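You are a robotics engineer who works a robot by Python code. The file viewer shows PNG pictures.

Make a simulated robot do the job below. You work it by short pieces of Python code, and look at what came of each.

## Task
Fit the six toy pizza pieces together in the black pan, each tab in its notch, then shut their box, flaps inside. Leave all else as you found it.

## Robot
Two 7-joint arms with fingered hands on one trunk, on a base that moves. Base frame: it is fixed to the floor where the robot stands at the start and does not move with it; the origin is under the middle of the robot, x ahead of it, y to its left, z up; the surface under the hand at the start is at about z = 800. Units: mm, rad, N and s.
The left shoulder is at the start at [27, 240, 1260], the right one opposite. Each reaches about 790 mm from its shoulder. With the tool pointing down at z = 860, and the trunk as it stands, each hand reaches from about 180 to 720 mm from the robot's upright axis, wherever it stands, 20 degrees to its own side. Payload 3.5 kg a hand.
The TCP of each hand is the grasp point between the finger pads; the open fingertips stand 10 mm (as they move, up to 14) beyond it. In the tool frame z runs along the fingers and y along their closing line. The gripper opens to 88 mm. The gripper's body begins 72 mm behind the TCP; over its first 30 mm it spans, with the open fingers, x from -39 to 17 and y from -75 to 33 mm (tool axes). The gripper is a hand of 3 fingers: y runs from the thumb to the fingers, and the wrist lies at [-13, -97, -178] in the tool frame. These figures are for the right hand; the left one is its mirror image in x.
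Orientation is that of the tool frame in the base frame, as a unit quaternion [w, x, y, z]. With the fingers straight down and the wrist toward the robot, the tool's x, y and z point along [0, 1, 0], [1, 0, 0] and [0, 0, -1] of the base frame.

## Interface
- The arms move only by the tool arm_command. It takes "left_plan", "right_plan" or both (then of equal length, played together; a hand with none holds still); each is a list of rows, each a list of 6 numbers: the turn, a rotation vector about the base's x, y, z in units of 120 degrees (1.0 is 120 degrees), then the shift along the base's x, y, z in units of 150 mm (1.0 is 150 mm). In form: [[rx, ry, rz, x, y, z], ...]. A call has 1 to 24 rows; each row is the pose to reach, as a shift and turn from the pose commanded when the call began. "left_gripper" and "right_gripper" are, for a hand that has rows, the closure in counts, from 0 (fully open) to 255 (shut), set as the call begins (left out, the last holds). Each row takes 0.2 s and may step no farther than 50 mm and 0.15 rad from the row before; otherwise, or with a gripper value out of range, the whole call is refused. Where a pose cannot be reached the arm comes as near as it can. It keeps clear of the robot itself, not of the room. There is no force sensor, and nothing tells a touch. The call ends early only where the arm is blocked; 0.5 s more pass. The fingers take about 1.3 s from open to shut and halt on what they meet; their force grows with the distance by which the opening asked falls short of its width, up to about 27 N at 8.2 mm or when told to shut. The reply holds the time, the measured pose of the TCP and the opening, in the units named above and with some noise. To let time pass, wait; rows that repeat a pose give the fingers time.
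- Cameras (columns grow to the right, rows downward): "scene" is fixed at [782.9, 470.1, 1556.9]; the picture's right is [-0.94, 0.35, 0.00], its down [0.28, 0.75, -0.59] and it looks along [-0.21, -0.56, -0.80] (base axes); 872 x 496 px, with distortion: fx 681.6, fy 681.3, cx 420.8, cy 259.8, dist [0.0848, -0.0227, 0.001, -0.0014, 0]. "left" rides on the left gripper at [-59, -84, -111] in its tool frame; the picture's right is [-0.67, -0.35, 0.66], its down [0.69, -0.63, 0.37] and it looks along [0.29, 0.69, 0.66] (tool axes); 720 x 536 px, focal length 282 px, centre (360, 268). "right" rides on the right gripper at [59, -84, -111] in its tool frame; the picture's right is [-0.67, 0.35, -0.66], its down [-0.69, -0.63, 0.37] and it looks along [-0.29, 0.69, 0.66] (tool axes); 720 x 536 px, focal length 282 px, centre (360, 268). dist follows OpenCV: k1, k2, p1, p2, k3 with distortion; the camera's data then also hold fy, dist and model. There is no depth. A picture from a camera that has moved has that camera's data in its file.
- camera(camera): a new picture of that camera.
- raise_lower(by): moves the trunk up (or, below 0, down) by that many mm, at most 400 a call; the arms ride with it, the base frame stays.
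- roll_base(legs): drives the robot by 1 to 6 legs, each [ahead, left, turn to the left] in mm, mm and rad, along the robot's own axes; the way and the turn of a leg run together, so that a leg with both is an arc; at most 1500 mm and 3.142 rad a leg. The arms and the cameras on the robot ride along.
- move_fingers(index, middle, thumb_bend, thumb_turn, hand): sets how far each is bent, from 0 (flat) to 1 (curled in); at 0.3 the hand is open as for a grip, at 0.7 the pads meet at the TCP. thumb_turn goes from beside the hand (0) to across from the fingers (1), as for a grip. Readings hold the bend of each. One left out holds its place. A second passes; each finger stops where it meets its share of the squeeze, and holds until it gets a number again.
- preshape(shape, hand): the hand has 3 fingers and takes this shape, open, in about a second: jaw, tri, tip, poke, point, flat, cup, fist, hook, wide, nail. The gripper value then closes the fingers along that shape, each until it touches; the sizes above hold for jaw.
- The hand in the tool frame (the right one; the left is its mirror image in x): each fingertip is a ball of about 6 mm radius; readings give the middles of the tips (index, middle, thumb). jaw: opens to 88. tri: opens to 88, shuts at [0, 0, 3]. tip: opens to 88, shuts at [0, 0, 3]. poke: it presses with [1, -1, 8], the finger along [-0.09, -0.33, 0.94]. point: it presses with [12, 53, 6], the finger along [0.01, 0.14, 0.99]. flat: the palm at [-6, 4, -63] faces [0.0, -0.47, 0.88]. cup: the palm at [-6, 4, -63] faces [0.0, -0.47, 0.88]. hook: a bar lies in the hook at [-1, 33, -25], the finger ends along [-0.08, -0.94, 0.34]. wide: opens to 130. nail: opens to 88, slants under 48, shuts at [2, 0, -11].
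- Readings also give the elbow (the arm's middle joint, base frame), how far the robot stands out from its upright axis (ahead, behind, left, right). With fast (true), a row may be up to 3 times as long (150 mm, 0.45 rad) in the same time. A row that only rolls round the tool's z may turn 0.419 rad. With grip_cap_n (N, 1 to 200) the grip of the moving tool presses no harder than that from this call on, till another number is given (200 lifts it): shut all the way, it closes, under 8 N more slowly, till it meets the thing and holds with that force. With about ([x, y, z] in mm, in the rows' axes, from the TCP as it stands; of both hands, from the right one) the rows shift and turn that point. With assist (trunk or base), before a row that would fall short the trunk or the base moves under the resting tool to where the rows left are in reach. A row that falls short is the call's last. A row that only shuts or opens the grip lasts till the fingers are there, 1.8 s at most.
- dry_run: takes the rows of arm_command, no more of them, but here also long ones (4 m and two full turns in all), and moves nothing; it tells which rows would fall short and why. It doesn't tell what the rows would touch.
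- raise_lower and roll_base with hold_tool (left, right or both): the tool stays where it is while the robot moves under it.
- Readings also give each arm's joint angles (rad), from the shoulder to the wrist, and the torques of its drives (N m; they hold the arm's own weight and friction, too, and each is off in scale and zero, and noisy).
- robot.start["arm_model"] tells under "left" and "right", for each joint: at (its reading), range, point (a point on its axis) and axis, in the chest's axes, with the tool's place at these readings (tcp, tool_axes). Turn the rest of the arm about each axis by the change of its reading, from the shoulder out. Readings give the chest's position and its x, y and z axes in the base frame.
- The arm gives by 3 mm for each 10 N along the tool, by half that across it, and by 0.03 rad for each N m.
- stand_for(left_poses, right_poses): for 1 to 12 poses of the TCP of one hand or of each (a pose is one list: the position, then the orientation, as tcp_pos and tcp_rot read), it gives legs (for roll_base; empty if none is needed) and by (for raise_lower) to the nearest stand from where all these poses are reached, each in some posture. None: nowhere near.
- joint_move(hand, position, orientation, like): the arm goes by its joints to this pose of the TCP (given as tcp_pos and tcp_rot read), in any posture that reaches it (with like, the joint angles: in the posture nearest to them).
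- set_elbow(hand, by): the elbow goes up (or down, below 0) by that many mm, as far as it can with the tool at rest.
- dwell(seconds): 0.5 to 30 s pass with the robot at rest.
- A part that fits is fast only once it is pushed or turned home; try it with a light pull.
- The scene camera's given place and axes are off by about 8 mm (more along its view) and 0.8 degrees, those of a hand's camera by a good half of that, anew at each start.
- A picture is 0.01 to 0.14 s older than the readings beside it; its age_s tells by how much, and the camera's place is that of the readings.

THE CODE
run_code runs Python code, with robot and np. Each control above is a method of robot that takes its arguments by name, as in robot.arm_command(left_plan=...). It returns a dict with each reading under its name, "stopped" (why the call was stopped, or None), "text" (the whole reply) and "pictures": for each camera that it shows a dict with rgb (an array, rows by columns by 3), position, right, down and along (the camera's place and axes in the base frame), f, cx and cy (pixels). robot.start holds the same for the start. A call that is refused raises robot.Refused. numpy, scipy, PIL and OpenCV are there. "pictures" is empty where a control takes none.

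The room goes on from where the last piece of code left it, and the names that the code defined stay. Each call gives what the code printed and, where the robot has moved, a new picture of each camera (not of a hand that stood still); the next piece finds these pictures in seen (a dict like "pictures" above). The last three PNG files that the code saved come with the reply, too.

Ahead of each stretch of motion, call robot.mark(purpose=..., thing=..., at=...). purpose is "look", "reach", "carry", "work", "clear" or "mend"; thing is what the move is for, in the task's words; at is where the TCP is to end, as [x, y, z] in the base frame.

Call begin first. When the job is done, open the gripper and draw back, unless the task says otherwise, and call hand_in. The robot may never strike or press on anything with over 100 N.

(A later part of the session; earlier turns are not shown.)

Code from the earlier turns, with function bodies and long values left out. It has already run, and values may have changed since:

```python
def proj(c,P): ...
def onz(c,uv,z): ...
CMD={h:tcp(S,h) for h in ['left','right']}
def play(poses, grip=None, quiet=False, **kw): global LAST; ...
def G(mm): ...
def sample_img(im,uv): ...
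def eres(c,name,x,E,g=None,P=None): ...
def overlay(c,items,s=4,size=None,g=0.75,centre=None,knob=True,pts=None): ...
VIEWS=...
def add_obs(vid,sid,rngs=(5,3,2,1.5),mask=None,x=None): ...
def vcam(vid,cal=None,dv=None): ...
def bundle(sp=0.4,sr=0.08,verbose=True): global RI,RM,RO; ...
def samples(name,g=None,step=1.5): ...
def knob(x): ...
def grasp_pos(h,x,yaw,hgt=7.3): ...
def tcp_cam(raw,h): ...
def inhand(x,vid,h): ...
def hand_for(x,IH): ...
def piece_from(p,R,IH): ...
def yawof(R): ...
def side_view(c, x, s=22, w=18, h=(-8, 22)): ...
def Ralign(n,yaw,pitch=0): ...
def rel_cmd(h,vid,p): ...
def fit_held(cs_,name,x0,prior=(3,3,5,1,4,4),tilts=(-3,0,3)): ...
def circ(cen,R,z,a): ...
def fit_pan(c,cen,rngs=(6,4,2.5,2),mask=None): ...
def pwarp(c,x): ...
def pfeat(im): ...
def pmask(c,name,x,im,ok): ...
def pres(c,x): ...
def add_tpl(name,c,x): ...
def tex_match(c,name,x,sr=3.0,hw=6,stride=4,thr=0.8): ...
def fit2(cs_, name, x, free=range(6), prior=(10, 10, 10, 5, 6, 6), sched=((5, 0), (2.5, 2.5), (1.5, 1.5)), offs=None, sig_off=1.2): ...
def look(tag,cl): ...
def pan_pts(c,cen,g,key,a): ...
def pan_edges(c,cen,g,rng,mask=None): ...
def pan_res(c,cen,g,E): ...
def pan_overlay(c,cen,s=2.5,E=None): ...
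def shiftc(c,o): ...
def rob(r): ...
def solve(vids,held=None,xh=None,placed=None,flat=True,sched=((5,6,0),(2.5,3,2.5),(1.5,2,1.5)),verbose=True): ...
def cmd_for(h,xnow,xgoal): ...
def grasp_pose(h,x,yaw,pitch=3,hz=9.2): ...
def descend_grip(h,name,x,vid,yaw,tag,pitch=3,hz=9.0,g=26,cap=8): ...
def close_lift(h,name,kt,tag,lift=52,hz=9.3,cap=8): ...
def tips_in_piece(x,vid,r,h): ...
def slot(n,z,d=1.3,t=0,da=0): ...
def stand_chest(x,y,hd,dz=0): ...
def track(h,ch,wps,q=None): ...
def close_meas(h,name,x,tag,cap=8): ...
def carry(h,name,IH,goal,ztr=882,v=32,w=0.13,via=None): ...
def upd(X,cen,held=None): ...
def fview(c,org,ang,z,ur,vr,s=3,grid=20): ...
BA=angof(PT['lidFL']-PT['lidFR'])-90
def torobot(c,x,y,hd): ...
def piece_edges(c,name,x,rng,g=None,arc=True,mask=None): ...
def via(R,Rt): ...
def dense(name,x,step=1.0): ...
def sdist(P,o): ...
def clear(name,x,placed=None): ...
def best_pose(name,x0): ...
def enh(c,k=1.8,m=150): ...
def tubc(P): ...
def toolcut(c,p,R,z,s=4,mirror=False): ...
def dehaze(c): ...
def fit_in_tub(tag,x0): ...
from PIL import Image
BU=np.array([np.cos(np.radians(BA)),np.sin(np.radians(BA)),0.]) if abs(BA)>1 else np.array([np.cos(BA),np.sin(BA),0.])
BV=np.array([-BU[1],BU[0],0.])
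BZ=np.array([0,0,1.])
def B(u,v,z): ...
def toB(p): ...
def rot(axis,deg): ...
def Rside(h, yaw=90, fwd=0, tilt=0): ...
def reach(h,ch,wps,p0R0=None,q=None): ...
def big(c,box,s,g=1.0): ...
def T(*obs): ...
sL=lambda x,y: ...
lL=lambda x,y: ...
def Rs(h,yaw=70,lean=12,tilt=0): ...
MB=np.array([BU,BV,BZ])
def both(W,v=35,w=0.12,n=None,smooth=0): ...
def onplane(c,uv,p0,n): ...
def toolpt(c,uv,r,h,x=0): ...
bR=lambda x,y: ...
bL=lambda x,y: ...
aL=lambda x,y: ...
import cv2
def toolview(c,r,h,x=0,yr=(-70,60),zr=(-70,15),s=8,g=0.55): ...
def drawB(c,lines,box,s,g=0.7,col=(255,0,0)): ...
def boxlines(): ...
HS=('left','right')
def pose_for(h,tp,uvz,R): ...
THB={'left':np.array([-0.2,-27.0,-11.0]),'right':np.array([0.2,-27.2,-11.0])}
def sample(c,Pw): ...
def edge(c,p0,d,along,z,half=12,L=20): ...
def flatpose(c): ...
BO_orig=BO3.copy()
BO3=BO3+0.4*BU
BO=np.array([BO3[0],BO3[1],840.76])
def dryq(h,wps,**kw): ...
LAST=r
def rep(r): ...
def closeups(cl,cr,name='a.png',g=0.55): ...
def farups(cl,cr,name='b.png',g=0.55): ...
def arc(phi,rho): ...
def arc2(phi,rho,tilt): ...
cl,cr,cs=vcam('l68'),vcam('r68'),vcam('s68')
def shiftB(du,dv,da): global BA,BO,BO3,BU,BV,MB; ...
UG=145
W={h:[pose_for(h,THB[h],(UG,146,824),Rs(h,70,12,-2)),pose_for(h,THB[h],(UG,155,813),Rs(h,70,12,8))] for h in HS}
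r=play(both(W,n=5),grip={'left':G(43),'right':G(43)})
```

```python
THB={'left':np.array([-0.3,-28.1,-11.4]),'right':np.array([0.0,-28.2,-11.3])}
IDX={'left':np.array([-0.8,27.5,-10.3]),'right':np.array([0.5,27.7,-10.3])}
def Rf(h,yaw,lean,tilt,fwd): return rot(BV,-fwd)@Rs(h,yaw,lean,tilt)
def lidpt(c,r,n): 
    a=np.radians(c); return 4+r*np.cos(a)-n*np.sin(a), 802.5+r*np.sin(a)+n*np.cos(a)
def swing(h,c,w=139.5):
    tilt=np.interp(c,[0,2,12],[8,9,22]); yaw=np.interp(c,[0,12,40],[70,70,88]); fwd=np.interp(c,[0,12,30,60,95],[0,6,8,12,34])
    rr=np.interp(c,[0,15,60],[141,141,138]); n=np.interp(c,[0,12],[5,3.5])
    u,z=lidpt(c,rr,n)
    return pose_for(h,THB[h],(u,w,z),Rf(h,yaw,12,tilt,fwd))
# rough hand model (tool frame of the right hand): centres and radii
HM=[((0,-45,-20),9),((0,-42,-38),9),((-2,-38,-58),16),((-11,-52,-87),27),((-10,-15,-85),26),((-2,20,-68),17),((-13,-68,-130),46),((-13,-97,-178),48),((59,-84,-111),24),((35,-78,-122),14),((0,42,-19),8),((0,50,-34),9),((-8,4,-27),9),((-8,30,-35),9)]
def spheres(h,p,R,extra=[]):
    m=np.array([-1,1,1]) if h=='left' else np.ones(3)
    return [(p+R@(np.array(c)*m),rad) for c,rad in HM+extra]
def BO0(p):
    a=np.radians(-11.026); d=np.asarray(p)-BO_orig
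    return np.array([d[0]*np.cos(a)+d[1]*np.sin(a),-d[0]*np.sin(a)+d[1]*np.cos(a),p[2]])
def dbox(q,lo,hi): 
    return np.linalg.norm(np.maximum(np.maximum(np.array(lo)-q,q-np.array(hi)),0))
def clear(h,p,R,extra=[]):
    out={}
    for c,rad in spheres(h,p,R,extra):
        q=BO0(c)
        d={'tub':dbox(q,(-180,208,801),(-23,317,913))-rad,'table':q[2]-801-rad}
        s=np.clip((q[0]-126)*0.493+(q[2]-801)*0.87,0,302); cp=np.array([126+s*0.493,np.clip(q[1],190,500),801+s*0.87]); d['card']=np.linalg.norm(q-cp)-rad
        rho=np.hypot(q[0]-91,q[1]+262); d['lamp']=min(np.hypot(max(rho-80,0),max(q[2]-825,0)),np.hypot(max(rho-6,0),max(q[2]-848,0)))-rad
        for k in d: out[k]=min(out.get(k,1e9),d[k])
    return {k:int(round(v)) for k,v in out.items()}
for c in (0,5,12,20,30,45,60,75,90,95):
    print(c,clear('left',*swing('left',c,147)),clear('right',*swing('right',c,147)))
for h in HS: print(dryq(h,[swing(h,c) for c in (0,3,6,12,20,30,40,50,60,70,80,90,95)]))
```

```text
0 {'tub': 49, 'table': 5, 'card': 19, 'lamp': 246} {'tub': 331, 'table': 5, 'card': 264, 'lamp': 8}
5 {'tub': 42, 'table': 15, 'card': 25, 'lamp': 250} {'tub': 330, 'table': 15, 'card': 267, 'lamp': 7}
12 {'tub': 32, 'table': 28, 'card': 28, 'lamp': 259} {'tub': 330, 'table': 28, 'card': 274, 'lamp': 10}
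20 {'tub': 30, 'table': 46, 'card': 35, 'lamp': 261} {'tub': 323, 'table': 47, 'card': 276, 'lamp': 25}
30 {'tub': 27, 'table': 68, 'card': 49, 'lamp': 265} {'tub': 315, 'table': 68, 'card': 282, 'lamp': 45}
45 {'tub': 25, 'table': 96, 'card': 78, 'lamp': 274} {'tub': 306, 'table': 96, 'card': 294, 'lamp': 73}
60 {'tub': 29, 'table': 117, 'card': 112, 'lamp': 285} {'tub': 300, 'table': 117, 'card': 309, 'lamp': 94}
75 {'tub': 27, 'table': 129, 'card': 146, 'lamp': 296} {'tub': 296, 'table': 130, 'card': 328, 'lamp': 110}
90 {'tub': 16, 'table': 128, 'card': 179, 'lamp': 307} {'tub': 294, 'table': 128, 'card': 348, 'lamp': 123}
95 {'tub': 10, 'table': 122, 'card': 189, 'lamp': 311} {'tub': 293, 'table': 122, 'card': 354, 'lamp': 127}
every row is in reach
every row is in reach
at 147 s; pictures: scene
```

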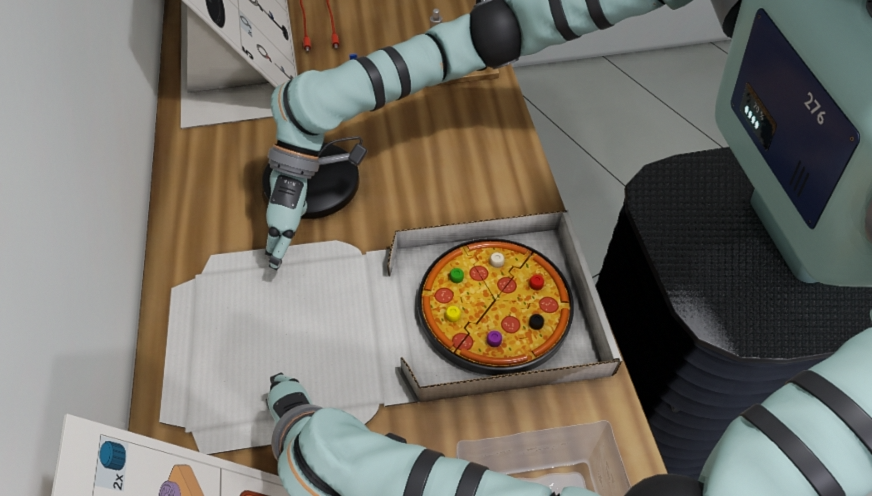

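```python
ERR={'left':np.array([-0.2,0.0,-1.4]),'right':np.array([1.2,0.0,-1.7])}
P={h:[pose_for(h,THB[h],(UG,w,z),Rs(h,70,12,8)) for w,z in ((153.5,808),(151.5,805),(147.5,804.8),(143,804.8),(139.5,805.2))]+[swing(h,c) for c in (0,1.5,4,8,12,17,23,29,35)] for h in HS}
robot.mark(purpose='work',thing='box: raise the lid',at=P['left'][-1][0].round().tolist())
r=play(P); rep(r)
cs=look('69',['left','right','scene']); cl,cr,cs=vcam('l69'),vcam('r69'),vcam('s69')
closeups(cl,cr); farups(cl,cr)
```

```text
t 150.6 stopped None
left [781.7 116.2 884.6] err [ 1.17  7.89 -2.76] [ 0.52 -0.14  0.14] open 43.1 tips [[-1.9, 27.4, -10.5], [7.4, -3.0, -38.6], [-3.0, -27.1, -11.0]] q [1.011, 0.74, -0.696, 1.258, 2.215, -1.079, -1.175] tq [11.77, -8.85, 5.53, 7.02, 4.14, 1.1, 0.29] elbow [531.0, 445.2, 1011.0]
right [ 733.3 -111.7  886.3] err [ 0.21 -6.35 -1.37] [-0.8  -0.12 -0.09] open 43.7 tips [[0.3, 27.7, -10.3], [-8.6, -3.7, -40.0], [1.5, -29.2, -10.8]] q [0.871, 0.634, -0.389, 1.318, 2.002, -1.276, -1.026] tq [15.44, -5.29, 0.2, 8.07, 2.64, 1.69, 0.55] elbow [367.0, -290.7, 969.5]
left thumb [116.  147.5 884.4] index [113.4  95.1 903. ] err [-0.5  8.  -2.8] elbow [-195.  387. 1011.]
right thumb [ 116.7 -145.9  886.2] index [113.9 -93.2 904.7] err [ 1.5 -6.2 -1.4] elbow [-201. -367.  970.]
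at 151 s; pictures: scene, right, left, a.png, b.png
```

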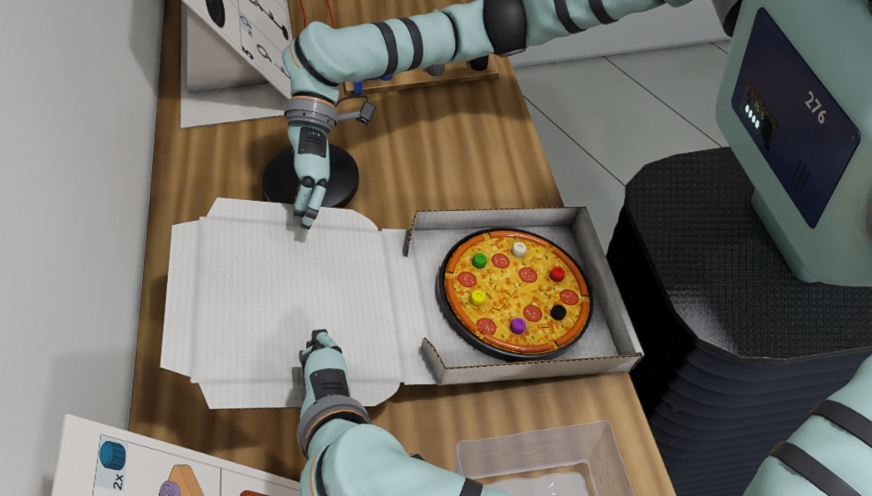

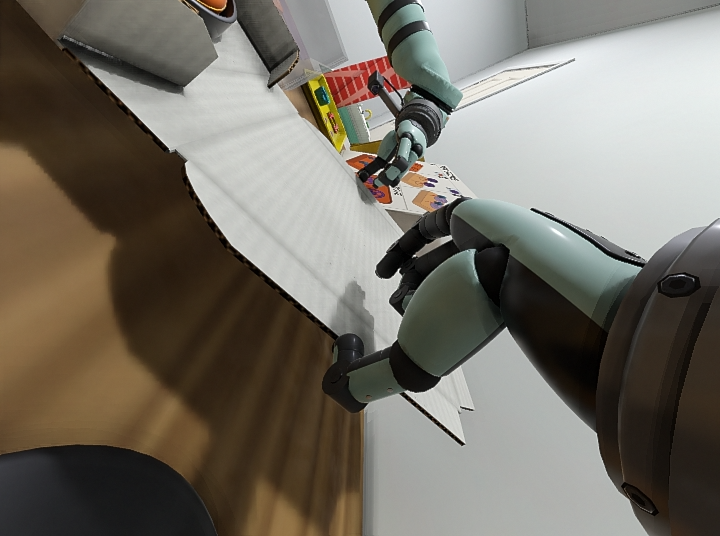

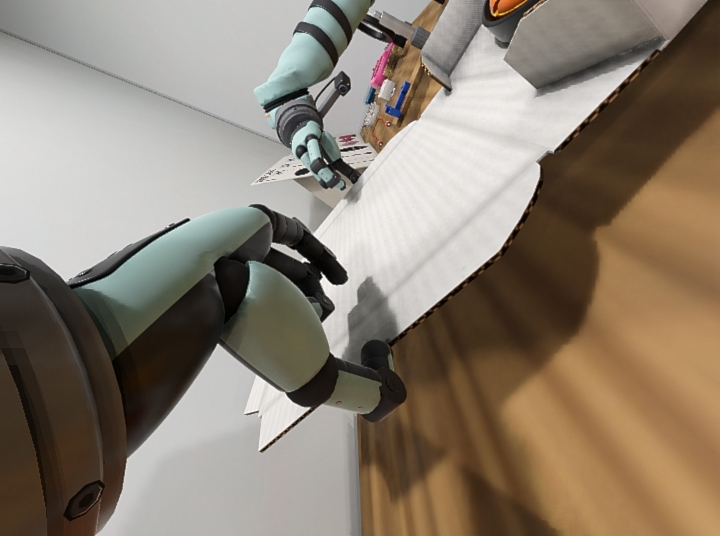

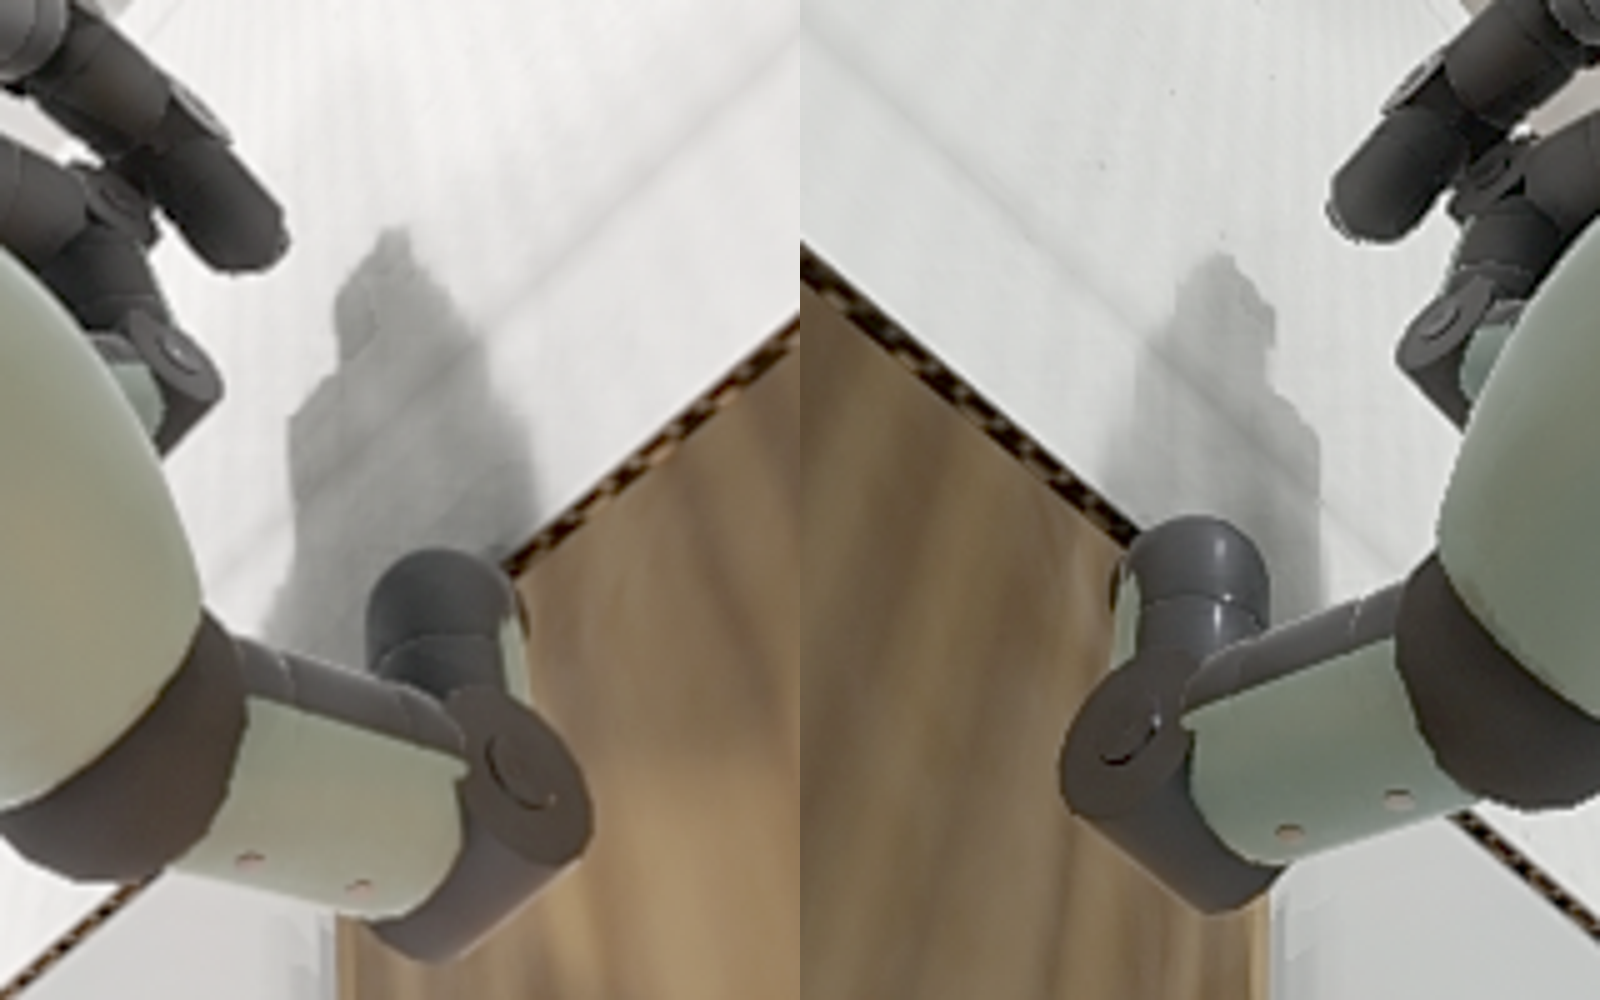

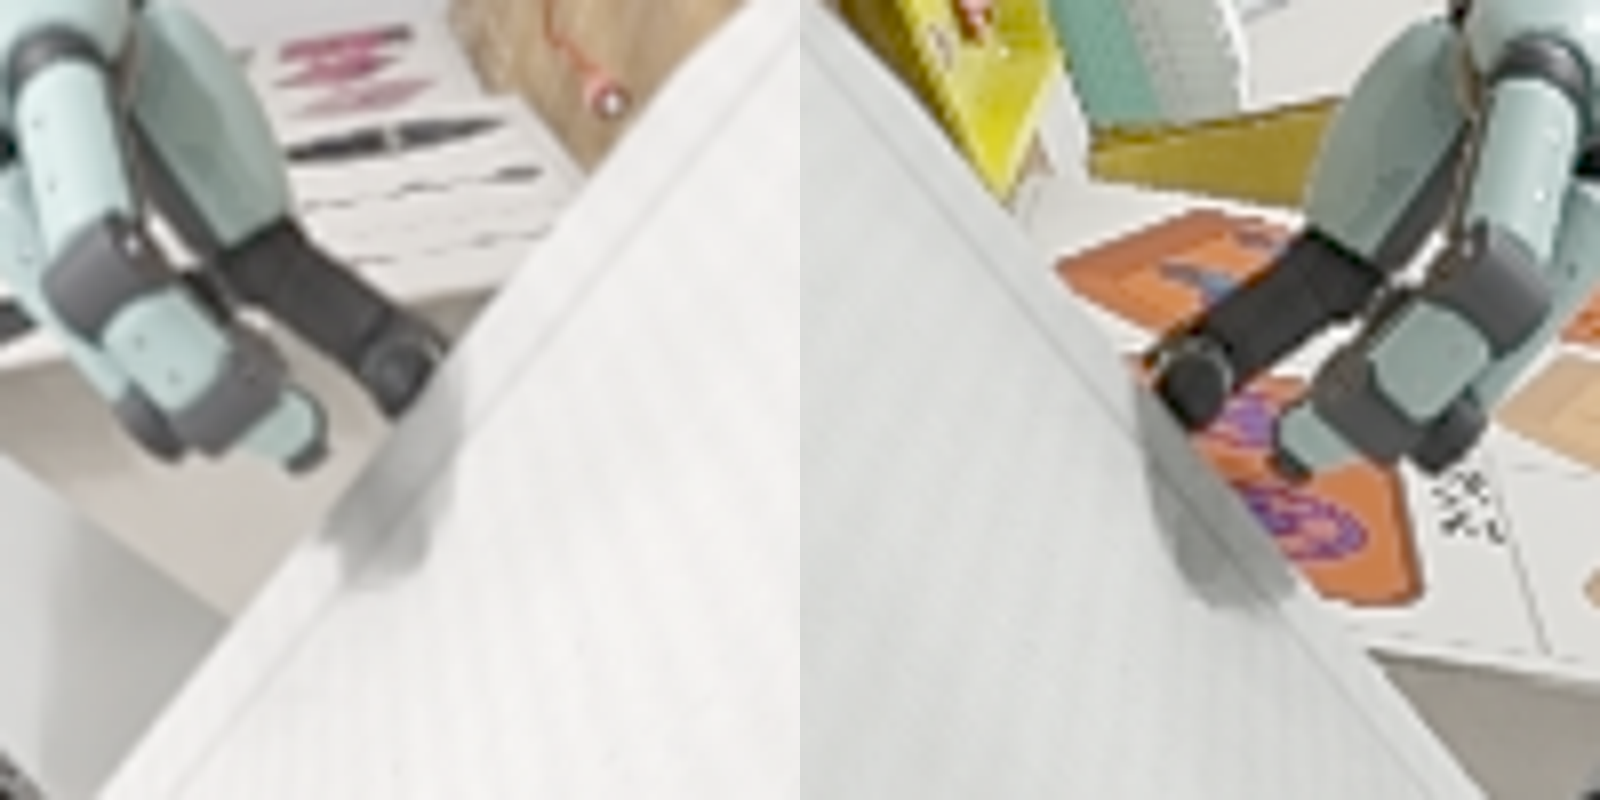

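```python
big(cs,(140,170,680,430),3).save('a.png')
big(cl,(380,0,720,240),4,0.7).save('b.png')
big(cr,(0,0,340,240),4,0.7).save('c.png')
```

```text
at 151 s; pictures: a.png, b.png, c.png
```

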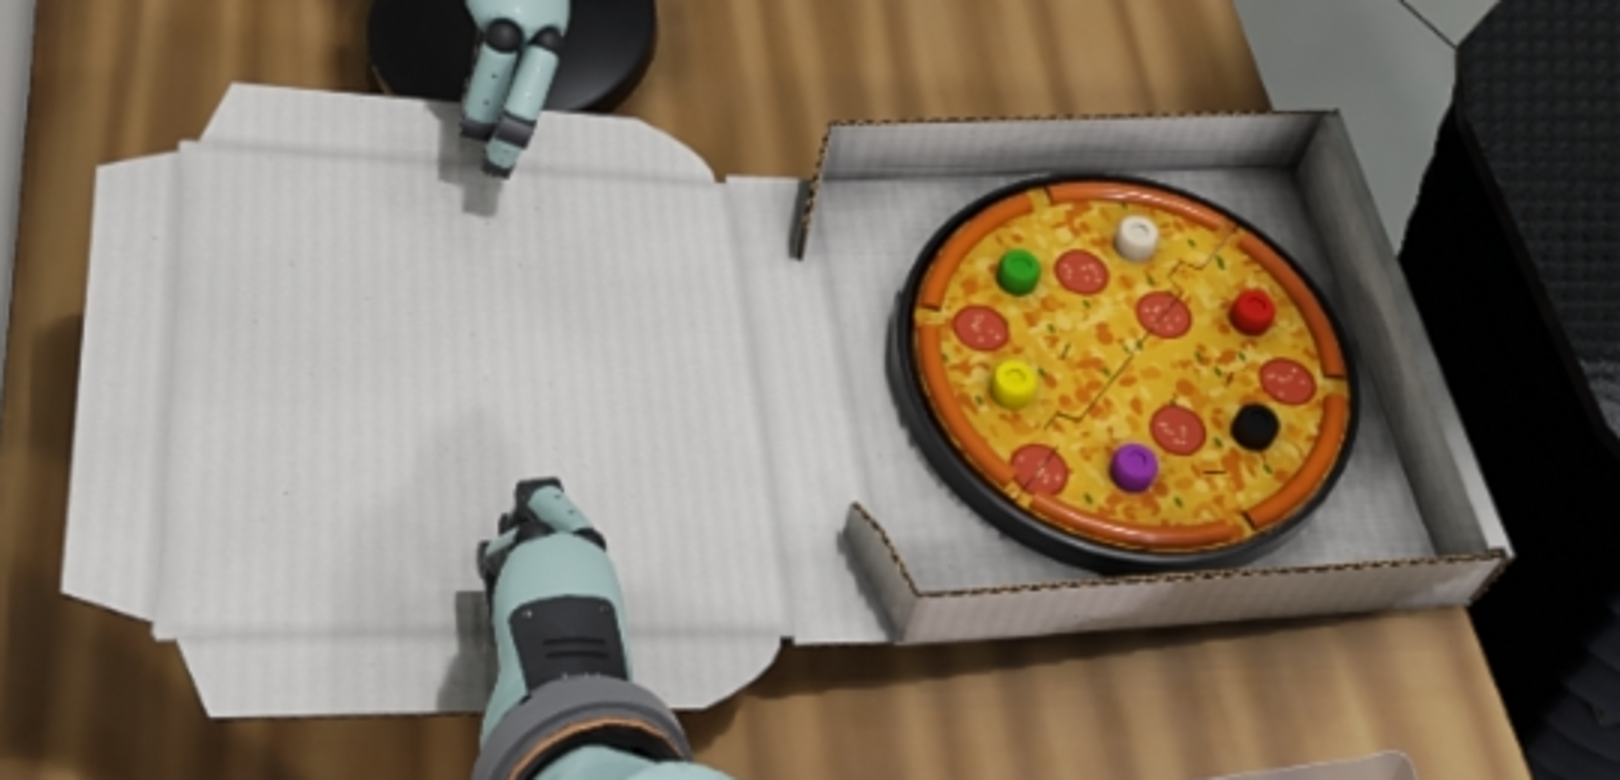

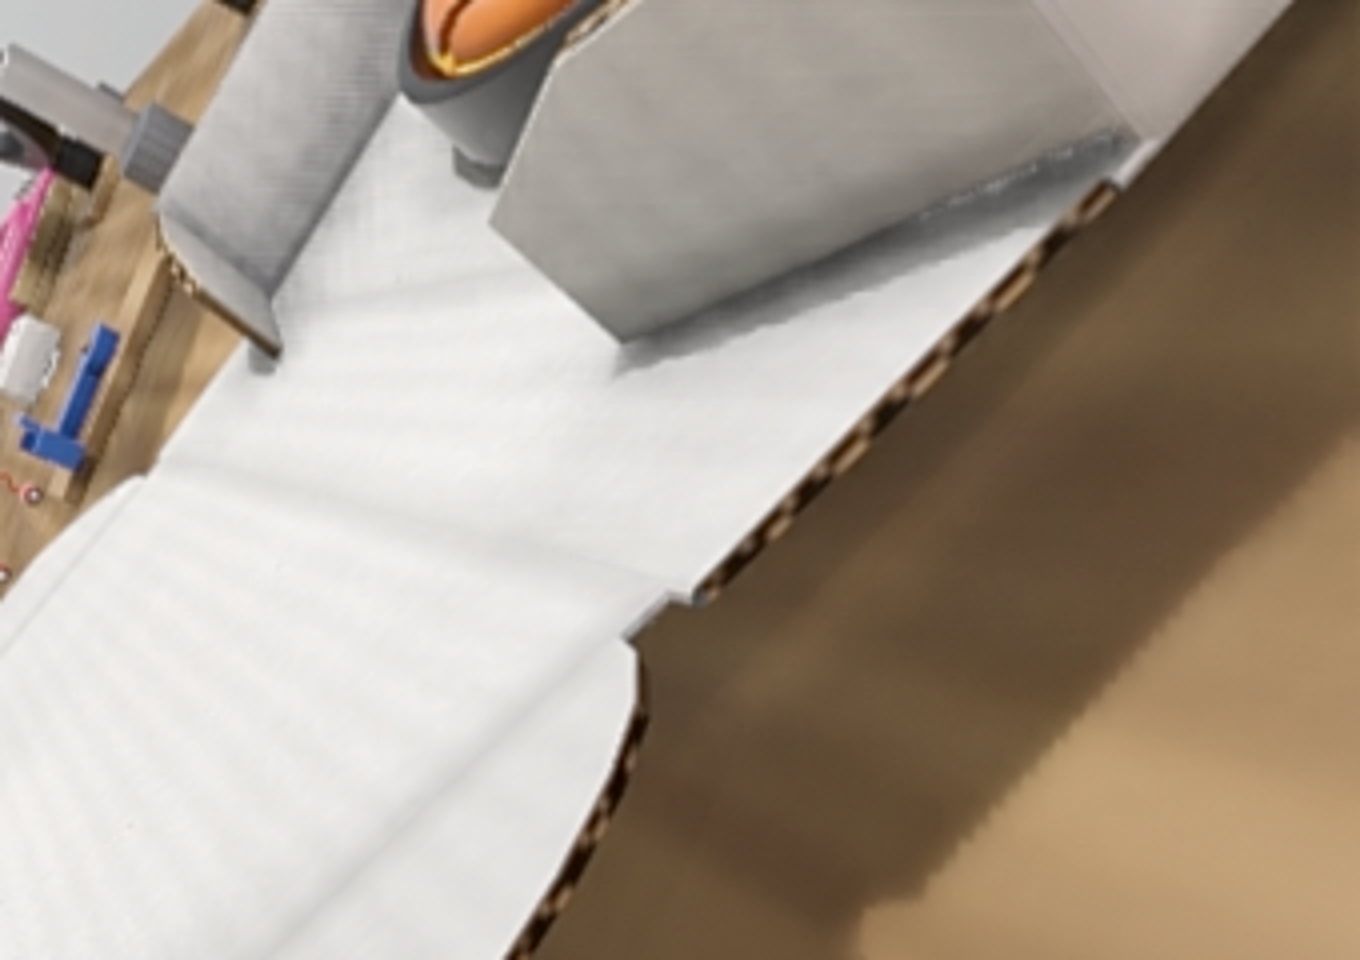

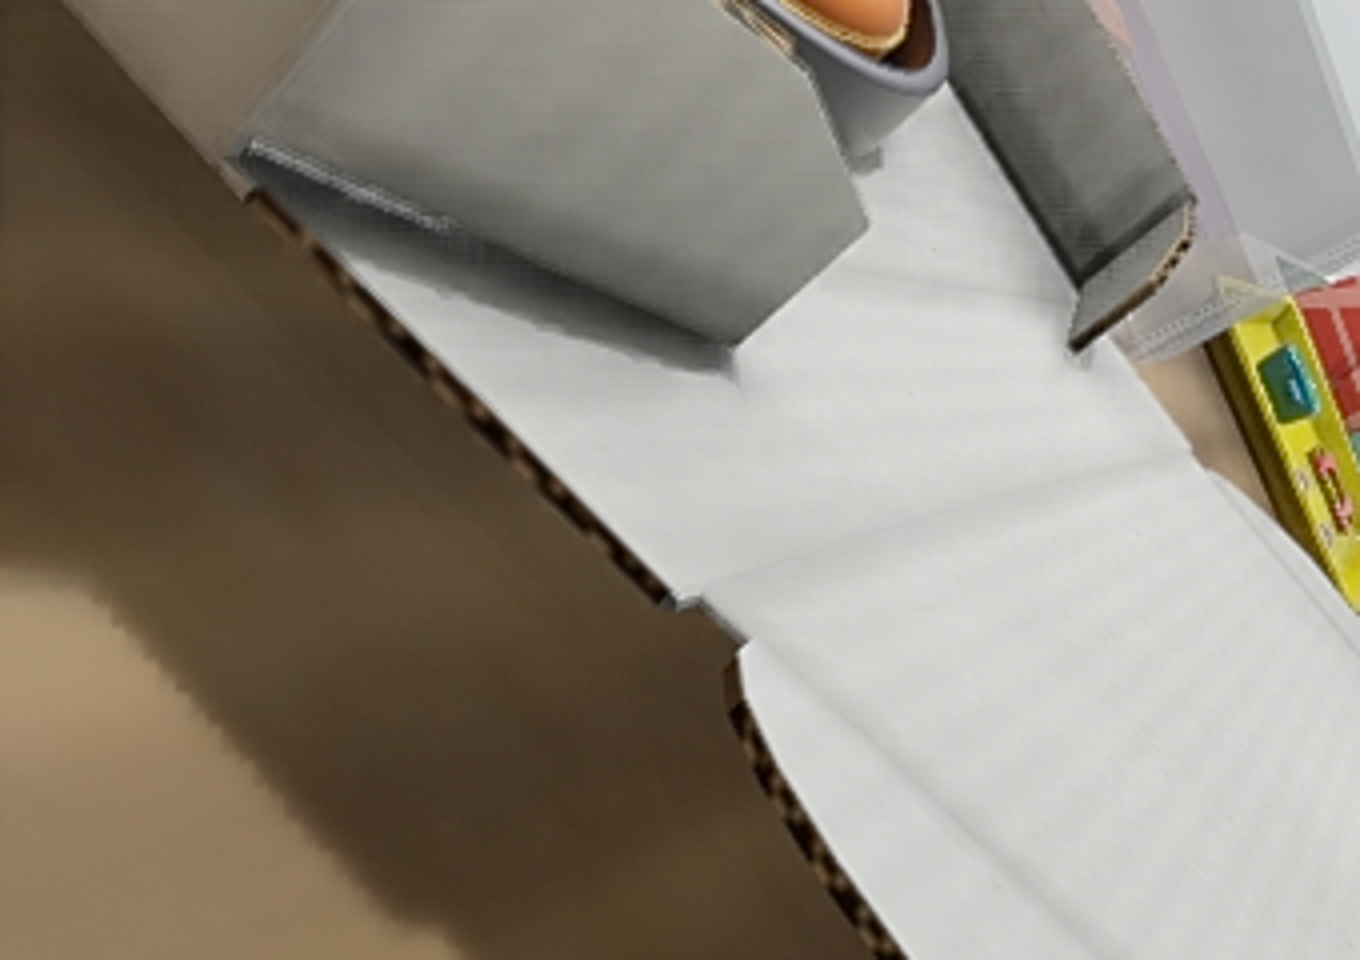

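```python
from scipy.optimize import least_squares
# state: du,dv,dz,yaw,tilt,roll,alpha,gamma,phiL,phiR,phiF ; flat coordinates (u,v,h) with h above the mid-plane
def r2(axis,deg): return rot(axis,deg)
def boxpt(x,part,q):
    du,dv,dz,yaw,tilt,roll,al,ga,pL,pR,pF=x; q=np.array(q,float)
    Y=np.array([0,1,0.]); X=np.array([1,0,0.])
    def about(q,o,ax,a): o=np.array(o,float); return o+r2(ax,a)@(q-o)
    if part=='L': q=about(q,(0,110.5,0),X,pL)
    if part=='R': q=about(q,(0,-110.5,0),X,-pR)
    if part=='F': q=about(q,(271,0,0),Y,-pF)
    if part in 'LRFD': q=about(q,(43,0,0),Y,-ga)
    if part in 'LRFDW': q=about(q,(3,0,0),Y,-al)
    q=r2((0,0,1),yaw)@r2(Y,-tilt)@r2(X,roll)@q
    return B(q[0]+du,q[1]+dv,802.5+q[2]+dz)
KP={'fR':('F',(302,-94.5,1.5)),'fL':('F',(302,94.5,1.5)),'dR':('D',(272,-111.5,1.5)),'dL':('D',(272,111.5,1.5)),
    'sfR':('R',(254,-141.5,1.5)),'sfL':('L',(254,141.5,1.5)),'snR':('R',(82,-141.5,1.5)),'snL':('L',(82,141.5,1.5)),
    'wR':('W',(42.5,-115.5,1.5)),'wL':('W',(42.5,115.5,1.5)),'trR':('T',(0,-115,39)),'trL':('T',(0,115,39)),'tfR':('T',(-236,-115,39)),'tfL':('T',(-236,115,39))}
def fitbox(obs,x0,free,prior=None):
    x0=np.array(x0,float); free=list(free)
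    def f(y):
        x=x0.copy(); x[free]=y
        res=[np.asarray(proj(c,boxpt(x,*KP[k]))).ravel()-np.array(uv) for c,k,uv in obs]
        res=np.concatenate(res)
        if prior: res=np.concatenate([res,np.atleast_1d(prior(x))])
        return res
    s=least_squares(f,x0[free],loss='soft_l1'); x=x0.copy(); x[free]=s.x
    print(dict(zip('du dv dz yaw tilt roll alpha gamma phiL phiR phiF'.split(),x.round(1).tolist())),'rms',np.sqrt(np.mean(s.fun**2)).round(2))
    return x,s.fun
px=lambda x,y,o=(140,170),s=3:(o[0]+(x+.5)/s-.5,o[1]+(y+.5)/s-.5)
obs=[(cs,k,px(*xy)) for k,xy in dict(fR=(98,167),fL=(62,593),dR=(181,143),dL=(153,637),sfR=(233,83),sfL=(211,716),snR=(637,119),snL=(698,709),wR=(727,178),wL=(795,644),trR=(831,125),trL=(918,596),tfR=(1337,111),tfL=(1505,552)).items()]
obs+=[(cl,'wL',px(693,598,(380,0),4)),(cr,'wR',px(678,603,(0,0),4)),(cl,'sfL',(260,450)),(cr,'sfR',(465,443)),(cl,'fL',(245,413)),(cr,'fR',(473,410))]
X,res=fitbox(obs,np.zeros(11),range(11)); print(res.round(1))
print('front bottom edge',toB(boxpt(X,'T',(-238,0,-1.5))).round(1))
print('table edge',[toB(onz(cs,uv,801)).round(1) for uv in (px(1250,45),px(1520,745))])
```

```text
{'du': -24.2, 'dv': -1.4, 'dz': 35.3, 'yaw': 0.1, 'tilt': 8.4, 'roll': 0.6, 'alpha': 4.8, 'gamma': 4.6, 'phiL': 2.0, 'phiR': 11.7, 'phiF': 2.5} rms 0.84
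[-0.1 -0.8 -0.7 -1.6 -0.3 -0.8 -0.7 -0.7 -1.  -0.5 -2.5 -0.8 -0.  -0.4  1.3 -0.8 -0.6 -0.4 -0.1 -0.1 -1.  -0.1 -0.2 -1.7 -1.2  0.3  0.4 -0.1  0.6  0.1 -0.6
 -0.7  0.1  1.6 -0.7 -0.7  0.2  1.  -0.3 -0.5]
front bottom edge [-259.5   -1.8  801.7]
table edge [array([-251.6, -197.5,  801. ]), array([-258.5,  173.9,  801. ])]
at 151 s; pictures: none, as the robot has not moved
```

```python
def outline(x):
    L=[]
    for s,pt in ((1,'L'),(-1,'R')):
        L.append([(pt,(48,s*110.5,1.5)),(pt,(49,s*117,1.5)),(pt,(62,s*131.5,1.5)),(pt,(82,s*141.5,1.5)),(pt,(254,s*141.5,1.5)),(pt,(266,s*110.5,1.5))])
        L.append([('D',(43,s*110.5,1.5)),('D',(272,s*110.5,1.5))])
        L.append([('W',(3,s*115.5,1.5)),('W',(42.5,s*115.5,1.5))])
        L.append([('T',(0,s*115,0)),('T',(0,s*115,39)),('T',(-236,s*115,39)),('T',(-236,s*115,0))])
    L.append([('F',(272,104,1.5)),('F',(302,94.5,1.5)),('F',(302,-94.5,1.5)),('F',(272,-104,1.5))])
    L.append([('D',(272,111,1.5)),('D',(272,-111,1.5))]); L.append([('D',(43,111,1.5)),('D',(43,-111,1.5))]); L.append([('T',(3,111,1.5)),('T',(3,-111,1.5))])
    L.append([('T',(-236,115,39)),('T',(-236,-115,39))]); L.append([('T',(-227.5,113,39)),('T',(-227.5,-113,39))])
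    return [[toB(boxpt(x,*q)) for q in l] for l in L]
def drawX(c,x,box=None,s=2,g=0.7):
    if box is None: box=(0,0,c['rgb'].shape[1],c['rgb'].shape[0])
    im=np.array(big(c,box,s,g))
    for Ln in outline(x):
        Ln=np.array(Ln); pts=[]
        for a,b in zip(Ln[:-1],Ln[1:]):
            for t in np.linspace(0,1,max(3,int(np.linalg.norm(b-a)/4))): pts.append(B(*(a+(b-a)*t)))
        pts=np.array(pts); ok=((pts-c['position'])@np.asarray(c['along']))>15
        if not ok.any(): continue
        uv=np.asarray(proj(c,pts[ok])).reshape(-1,2); q=((uv-np.array(box[:2])+0.5)*s-0.5)
        for xx,yy in q:
            if -50<xx<5000 and -50<yy<5000: cv2.circle(im,(int(round(xx)),int(round(yy))),1,(255,0,0),-1)
    return Image.fromarray(im)
drawX(cl,X,(220,0,720,480),2.4).save('a.png'); drawX(cr,X,(0,0,500,480),2.4).save('b.png')
```

```text
at 151 s; pictures: a.png, b.png
```

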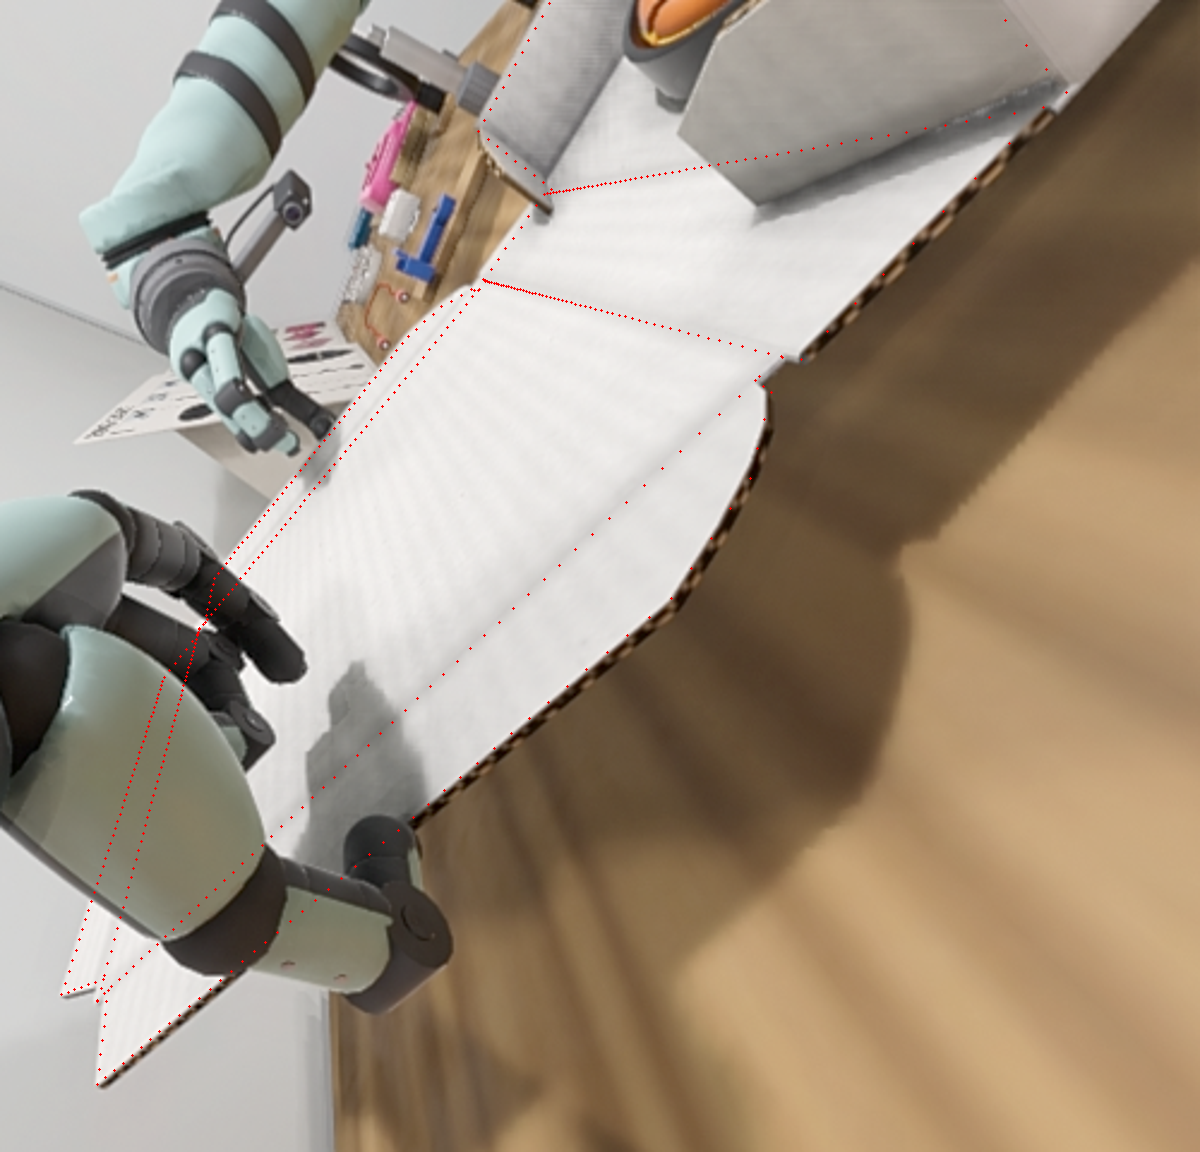

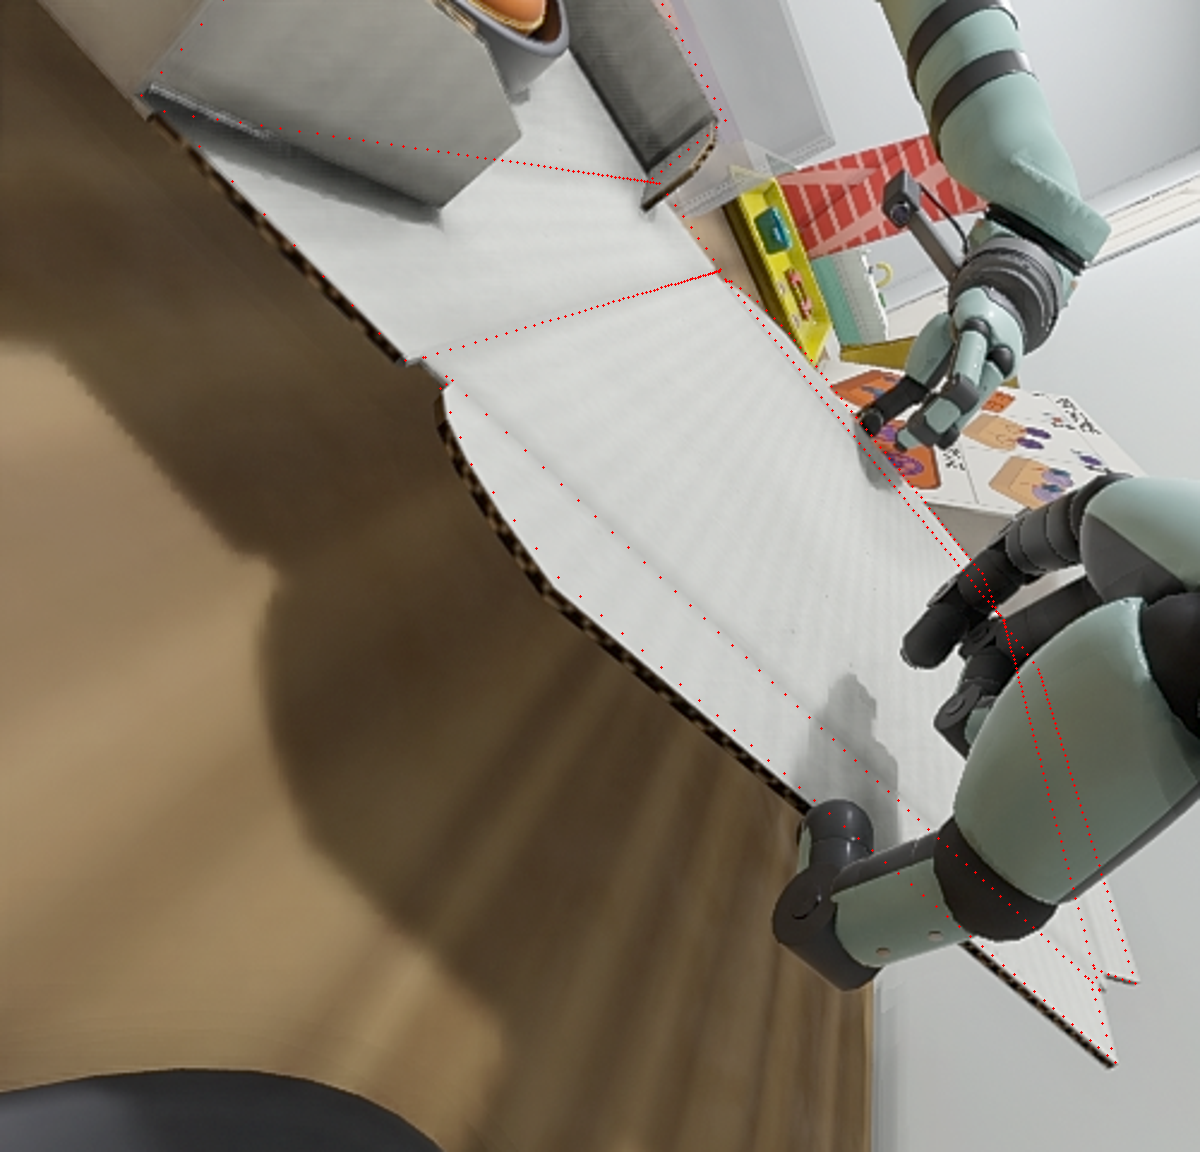

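```python
def clampP(h,u,z,yaw,fwd,w=139.5,tilt=22): return pose_for(h,THB[h],(u,w,z),Rf(h,yaw,12,tilt,fwd))
print([toB(CMD[h][0]+ERR[h]+CMD[h][1]@THB[h]).round(1) for h in HS])
S=[(119,884,84,8.5),(126,875,82,8),(134,862,79,7.5),(141,849,76,7),(146,838,73,6.5),(148.5,831,71,6),(149,828,70,6)]
P={h:[clampP(h,*s) for s in S] for h in HS}
for h in HS: print(dryq(h,P[h]),clear(h,*clampP(h,149,826,70,6,w=152)))
```

```text
[array([116.4, 139.5, 885.5]), array([ 116.4, -139.5,  885.5])]
every row is in reach {'tub': 39, 'table': 18, 'card': 19, 'lamp': 263}
every row is in reach {'tub': 338, 'table': 19, 'card': 278, 'lamp': 4}
at 151 s; pictures: scene
```

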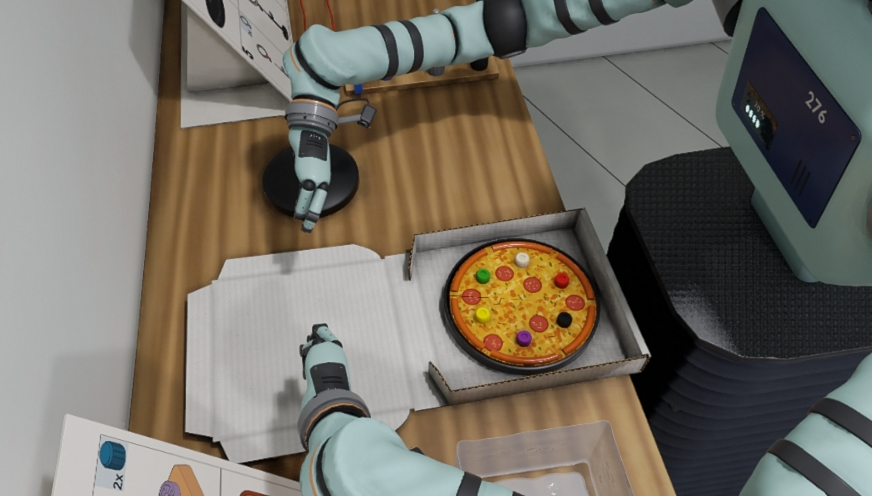

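```python
cs=look('70',['left','right','scene']); cl,cr,cs=vcam('l70'),vcam('r70'),vcam('s70')
big(cs,(170,190,680,480),3).save('a.png')
big(cl,(0,0,720,536),2,0.8).save('b.png'); big(cr,(0,0,720,536),2,0.8).save('c.png')
print(VIEWS['s70'][1]['text'] if isinstance(VIEWS['s70'][1],dict) else type(VIEWS['s70'][1]))
```

```text
Traceback (most recent call last):
  File "code120", line 4, in <module>
    print(VIEWS['s70'][1]['text'] if isinstance(VIEWS['s70'][1],dict) else type(VIEWS['s70'][1]))
          ~~~~~~~~~~~~~~~^^^^^^^^
KeyError: 'text'
at 151 s; pictures: a.png, b.png, c.png
```

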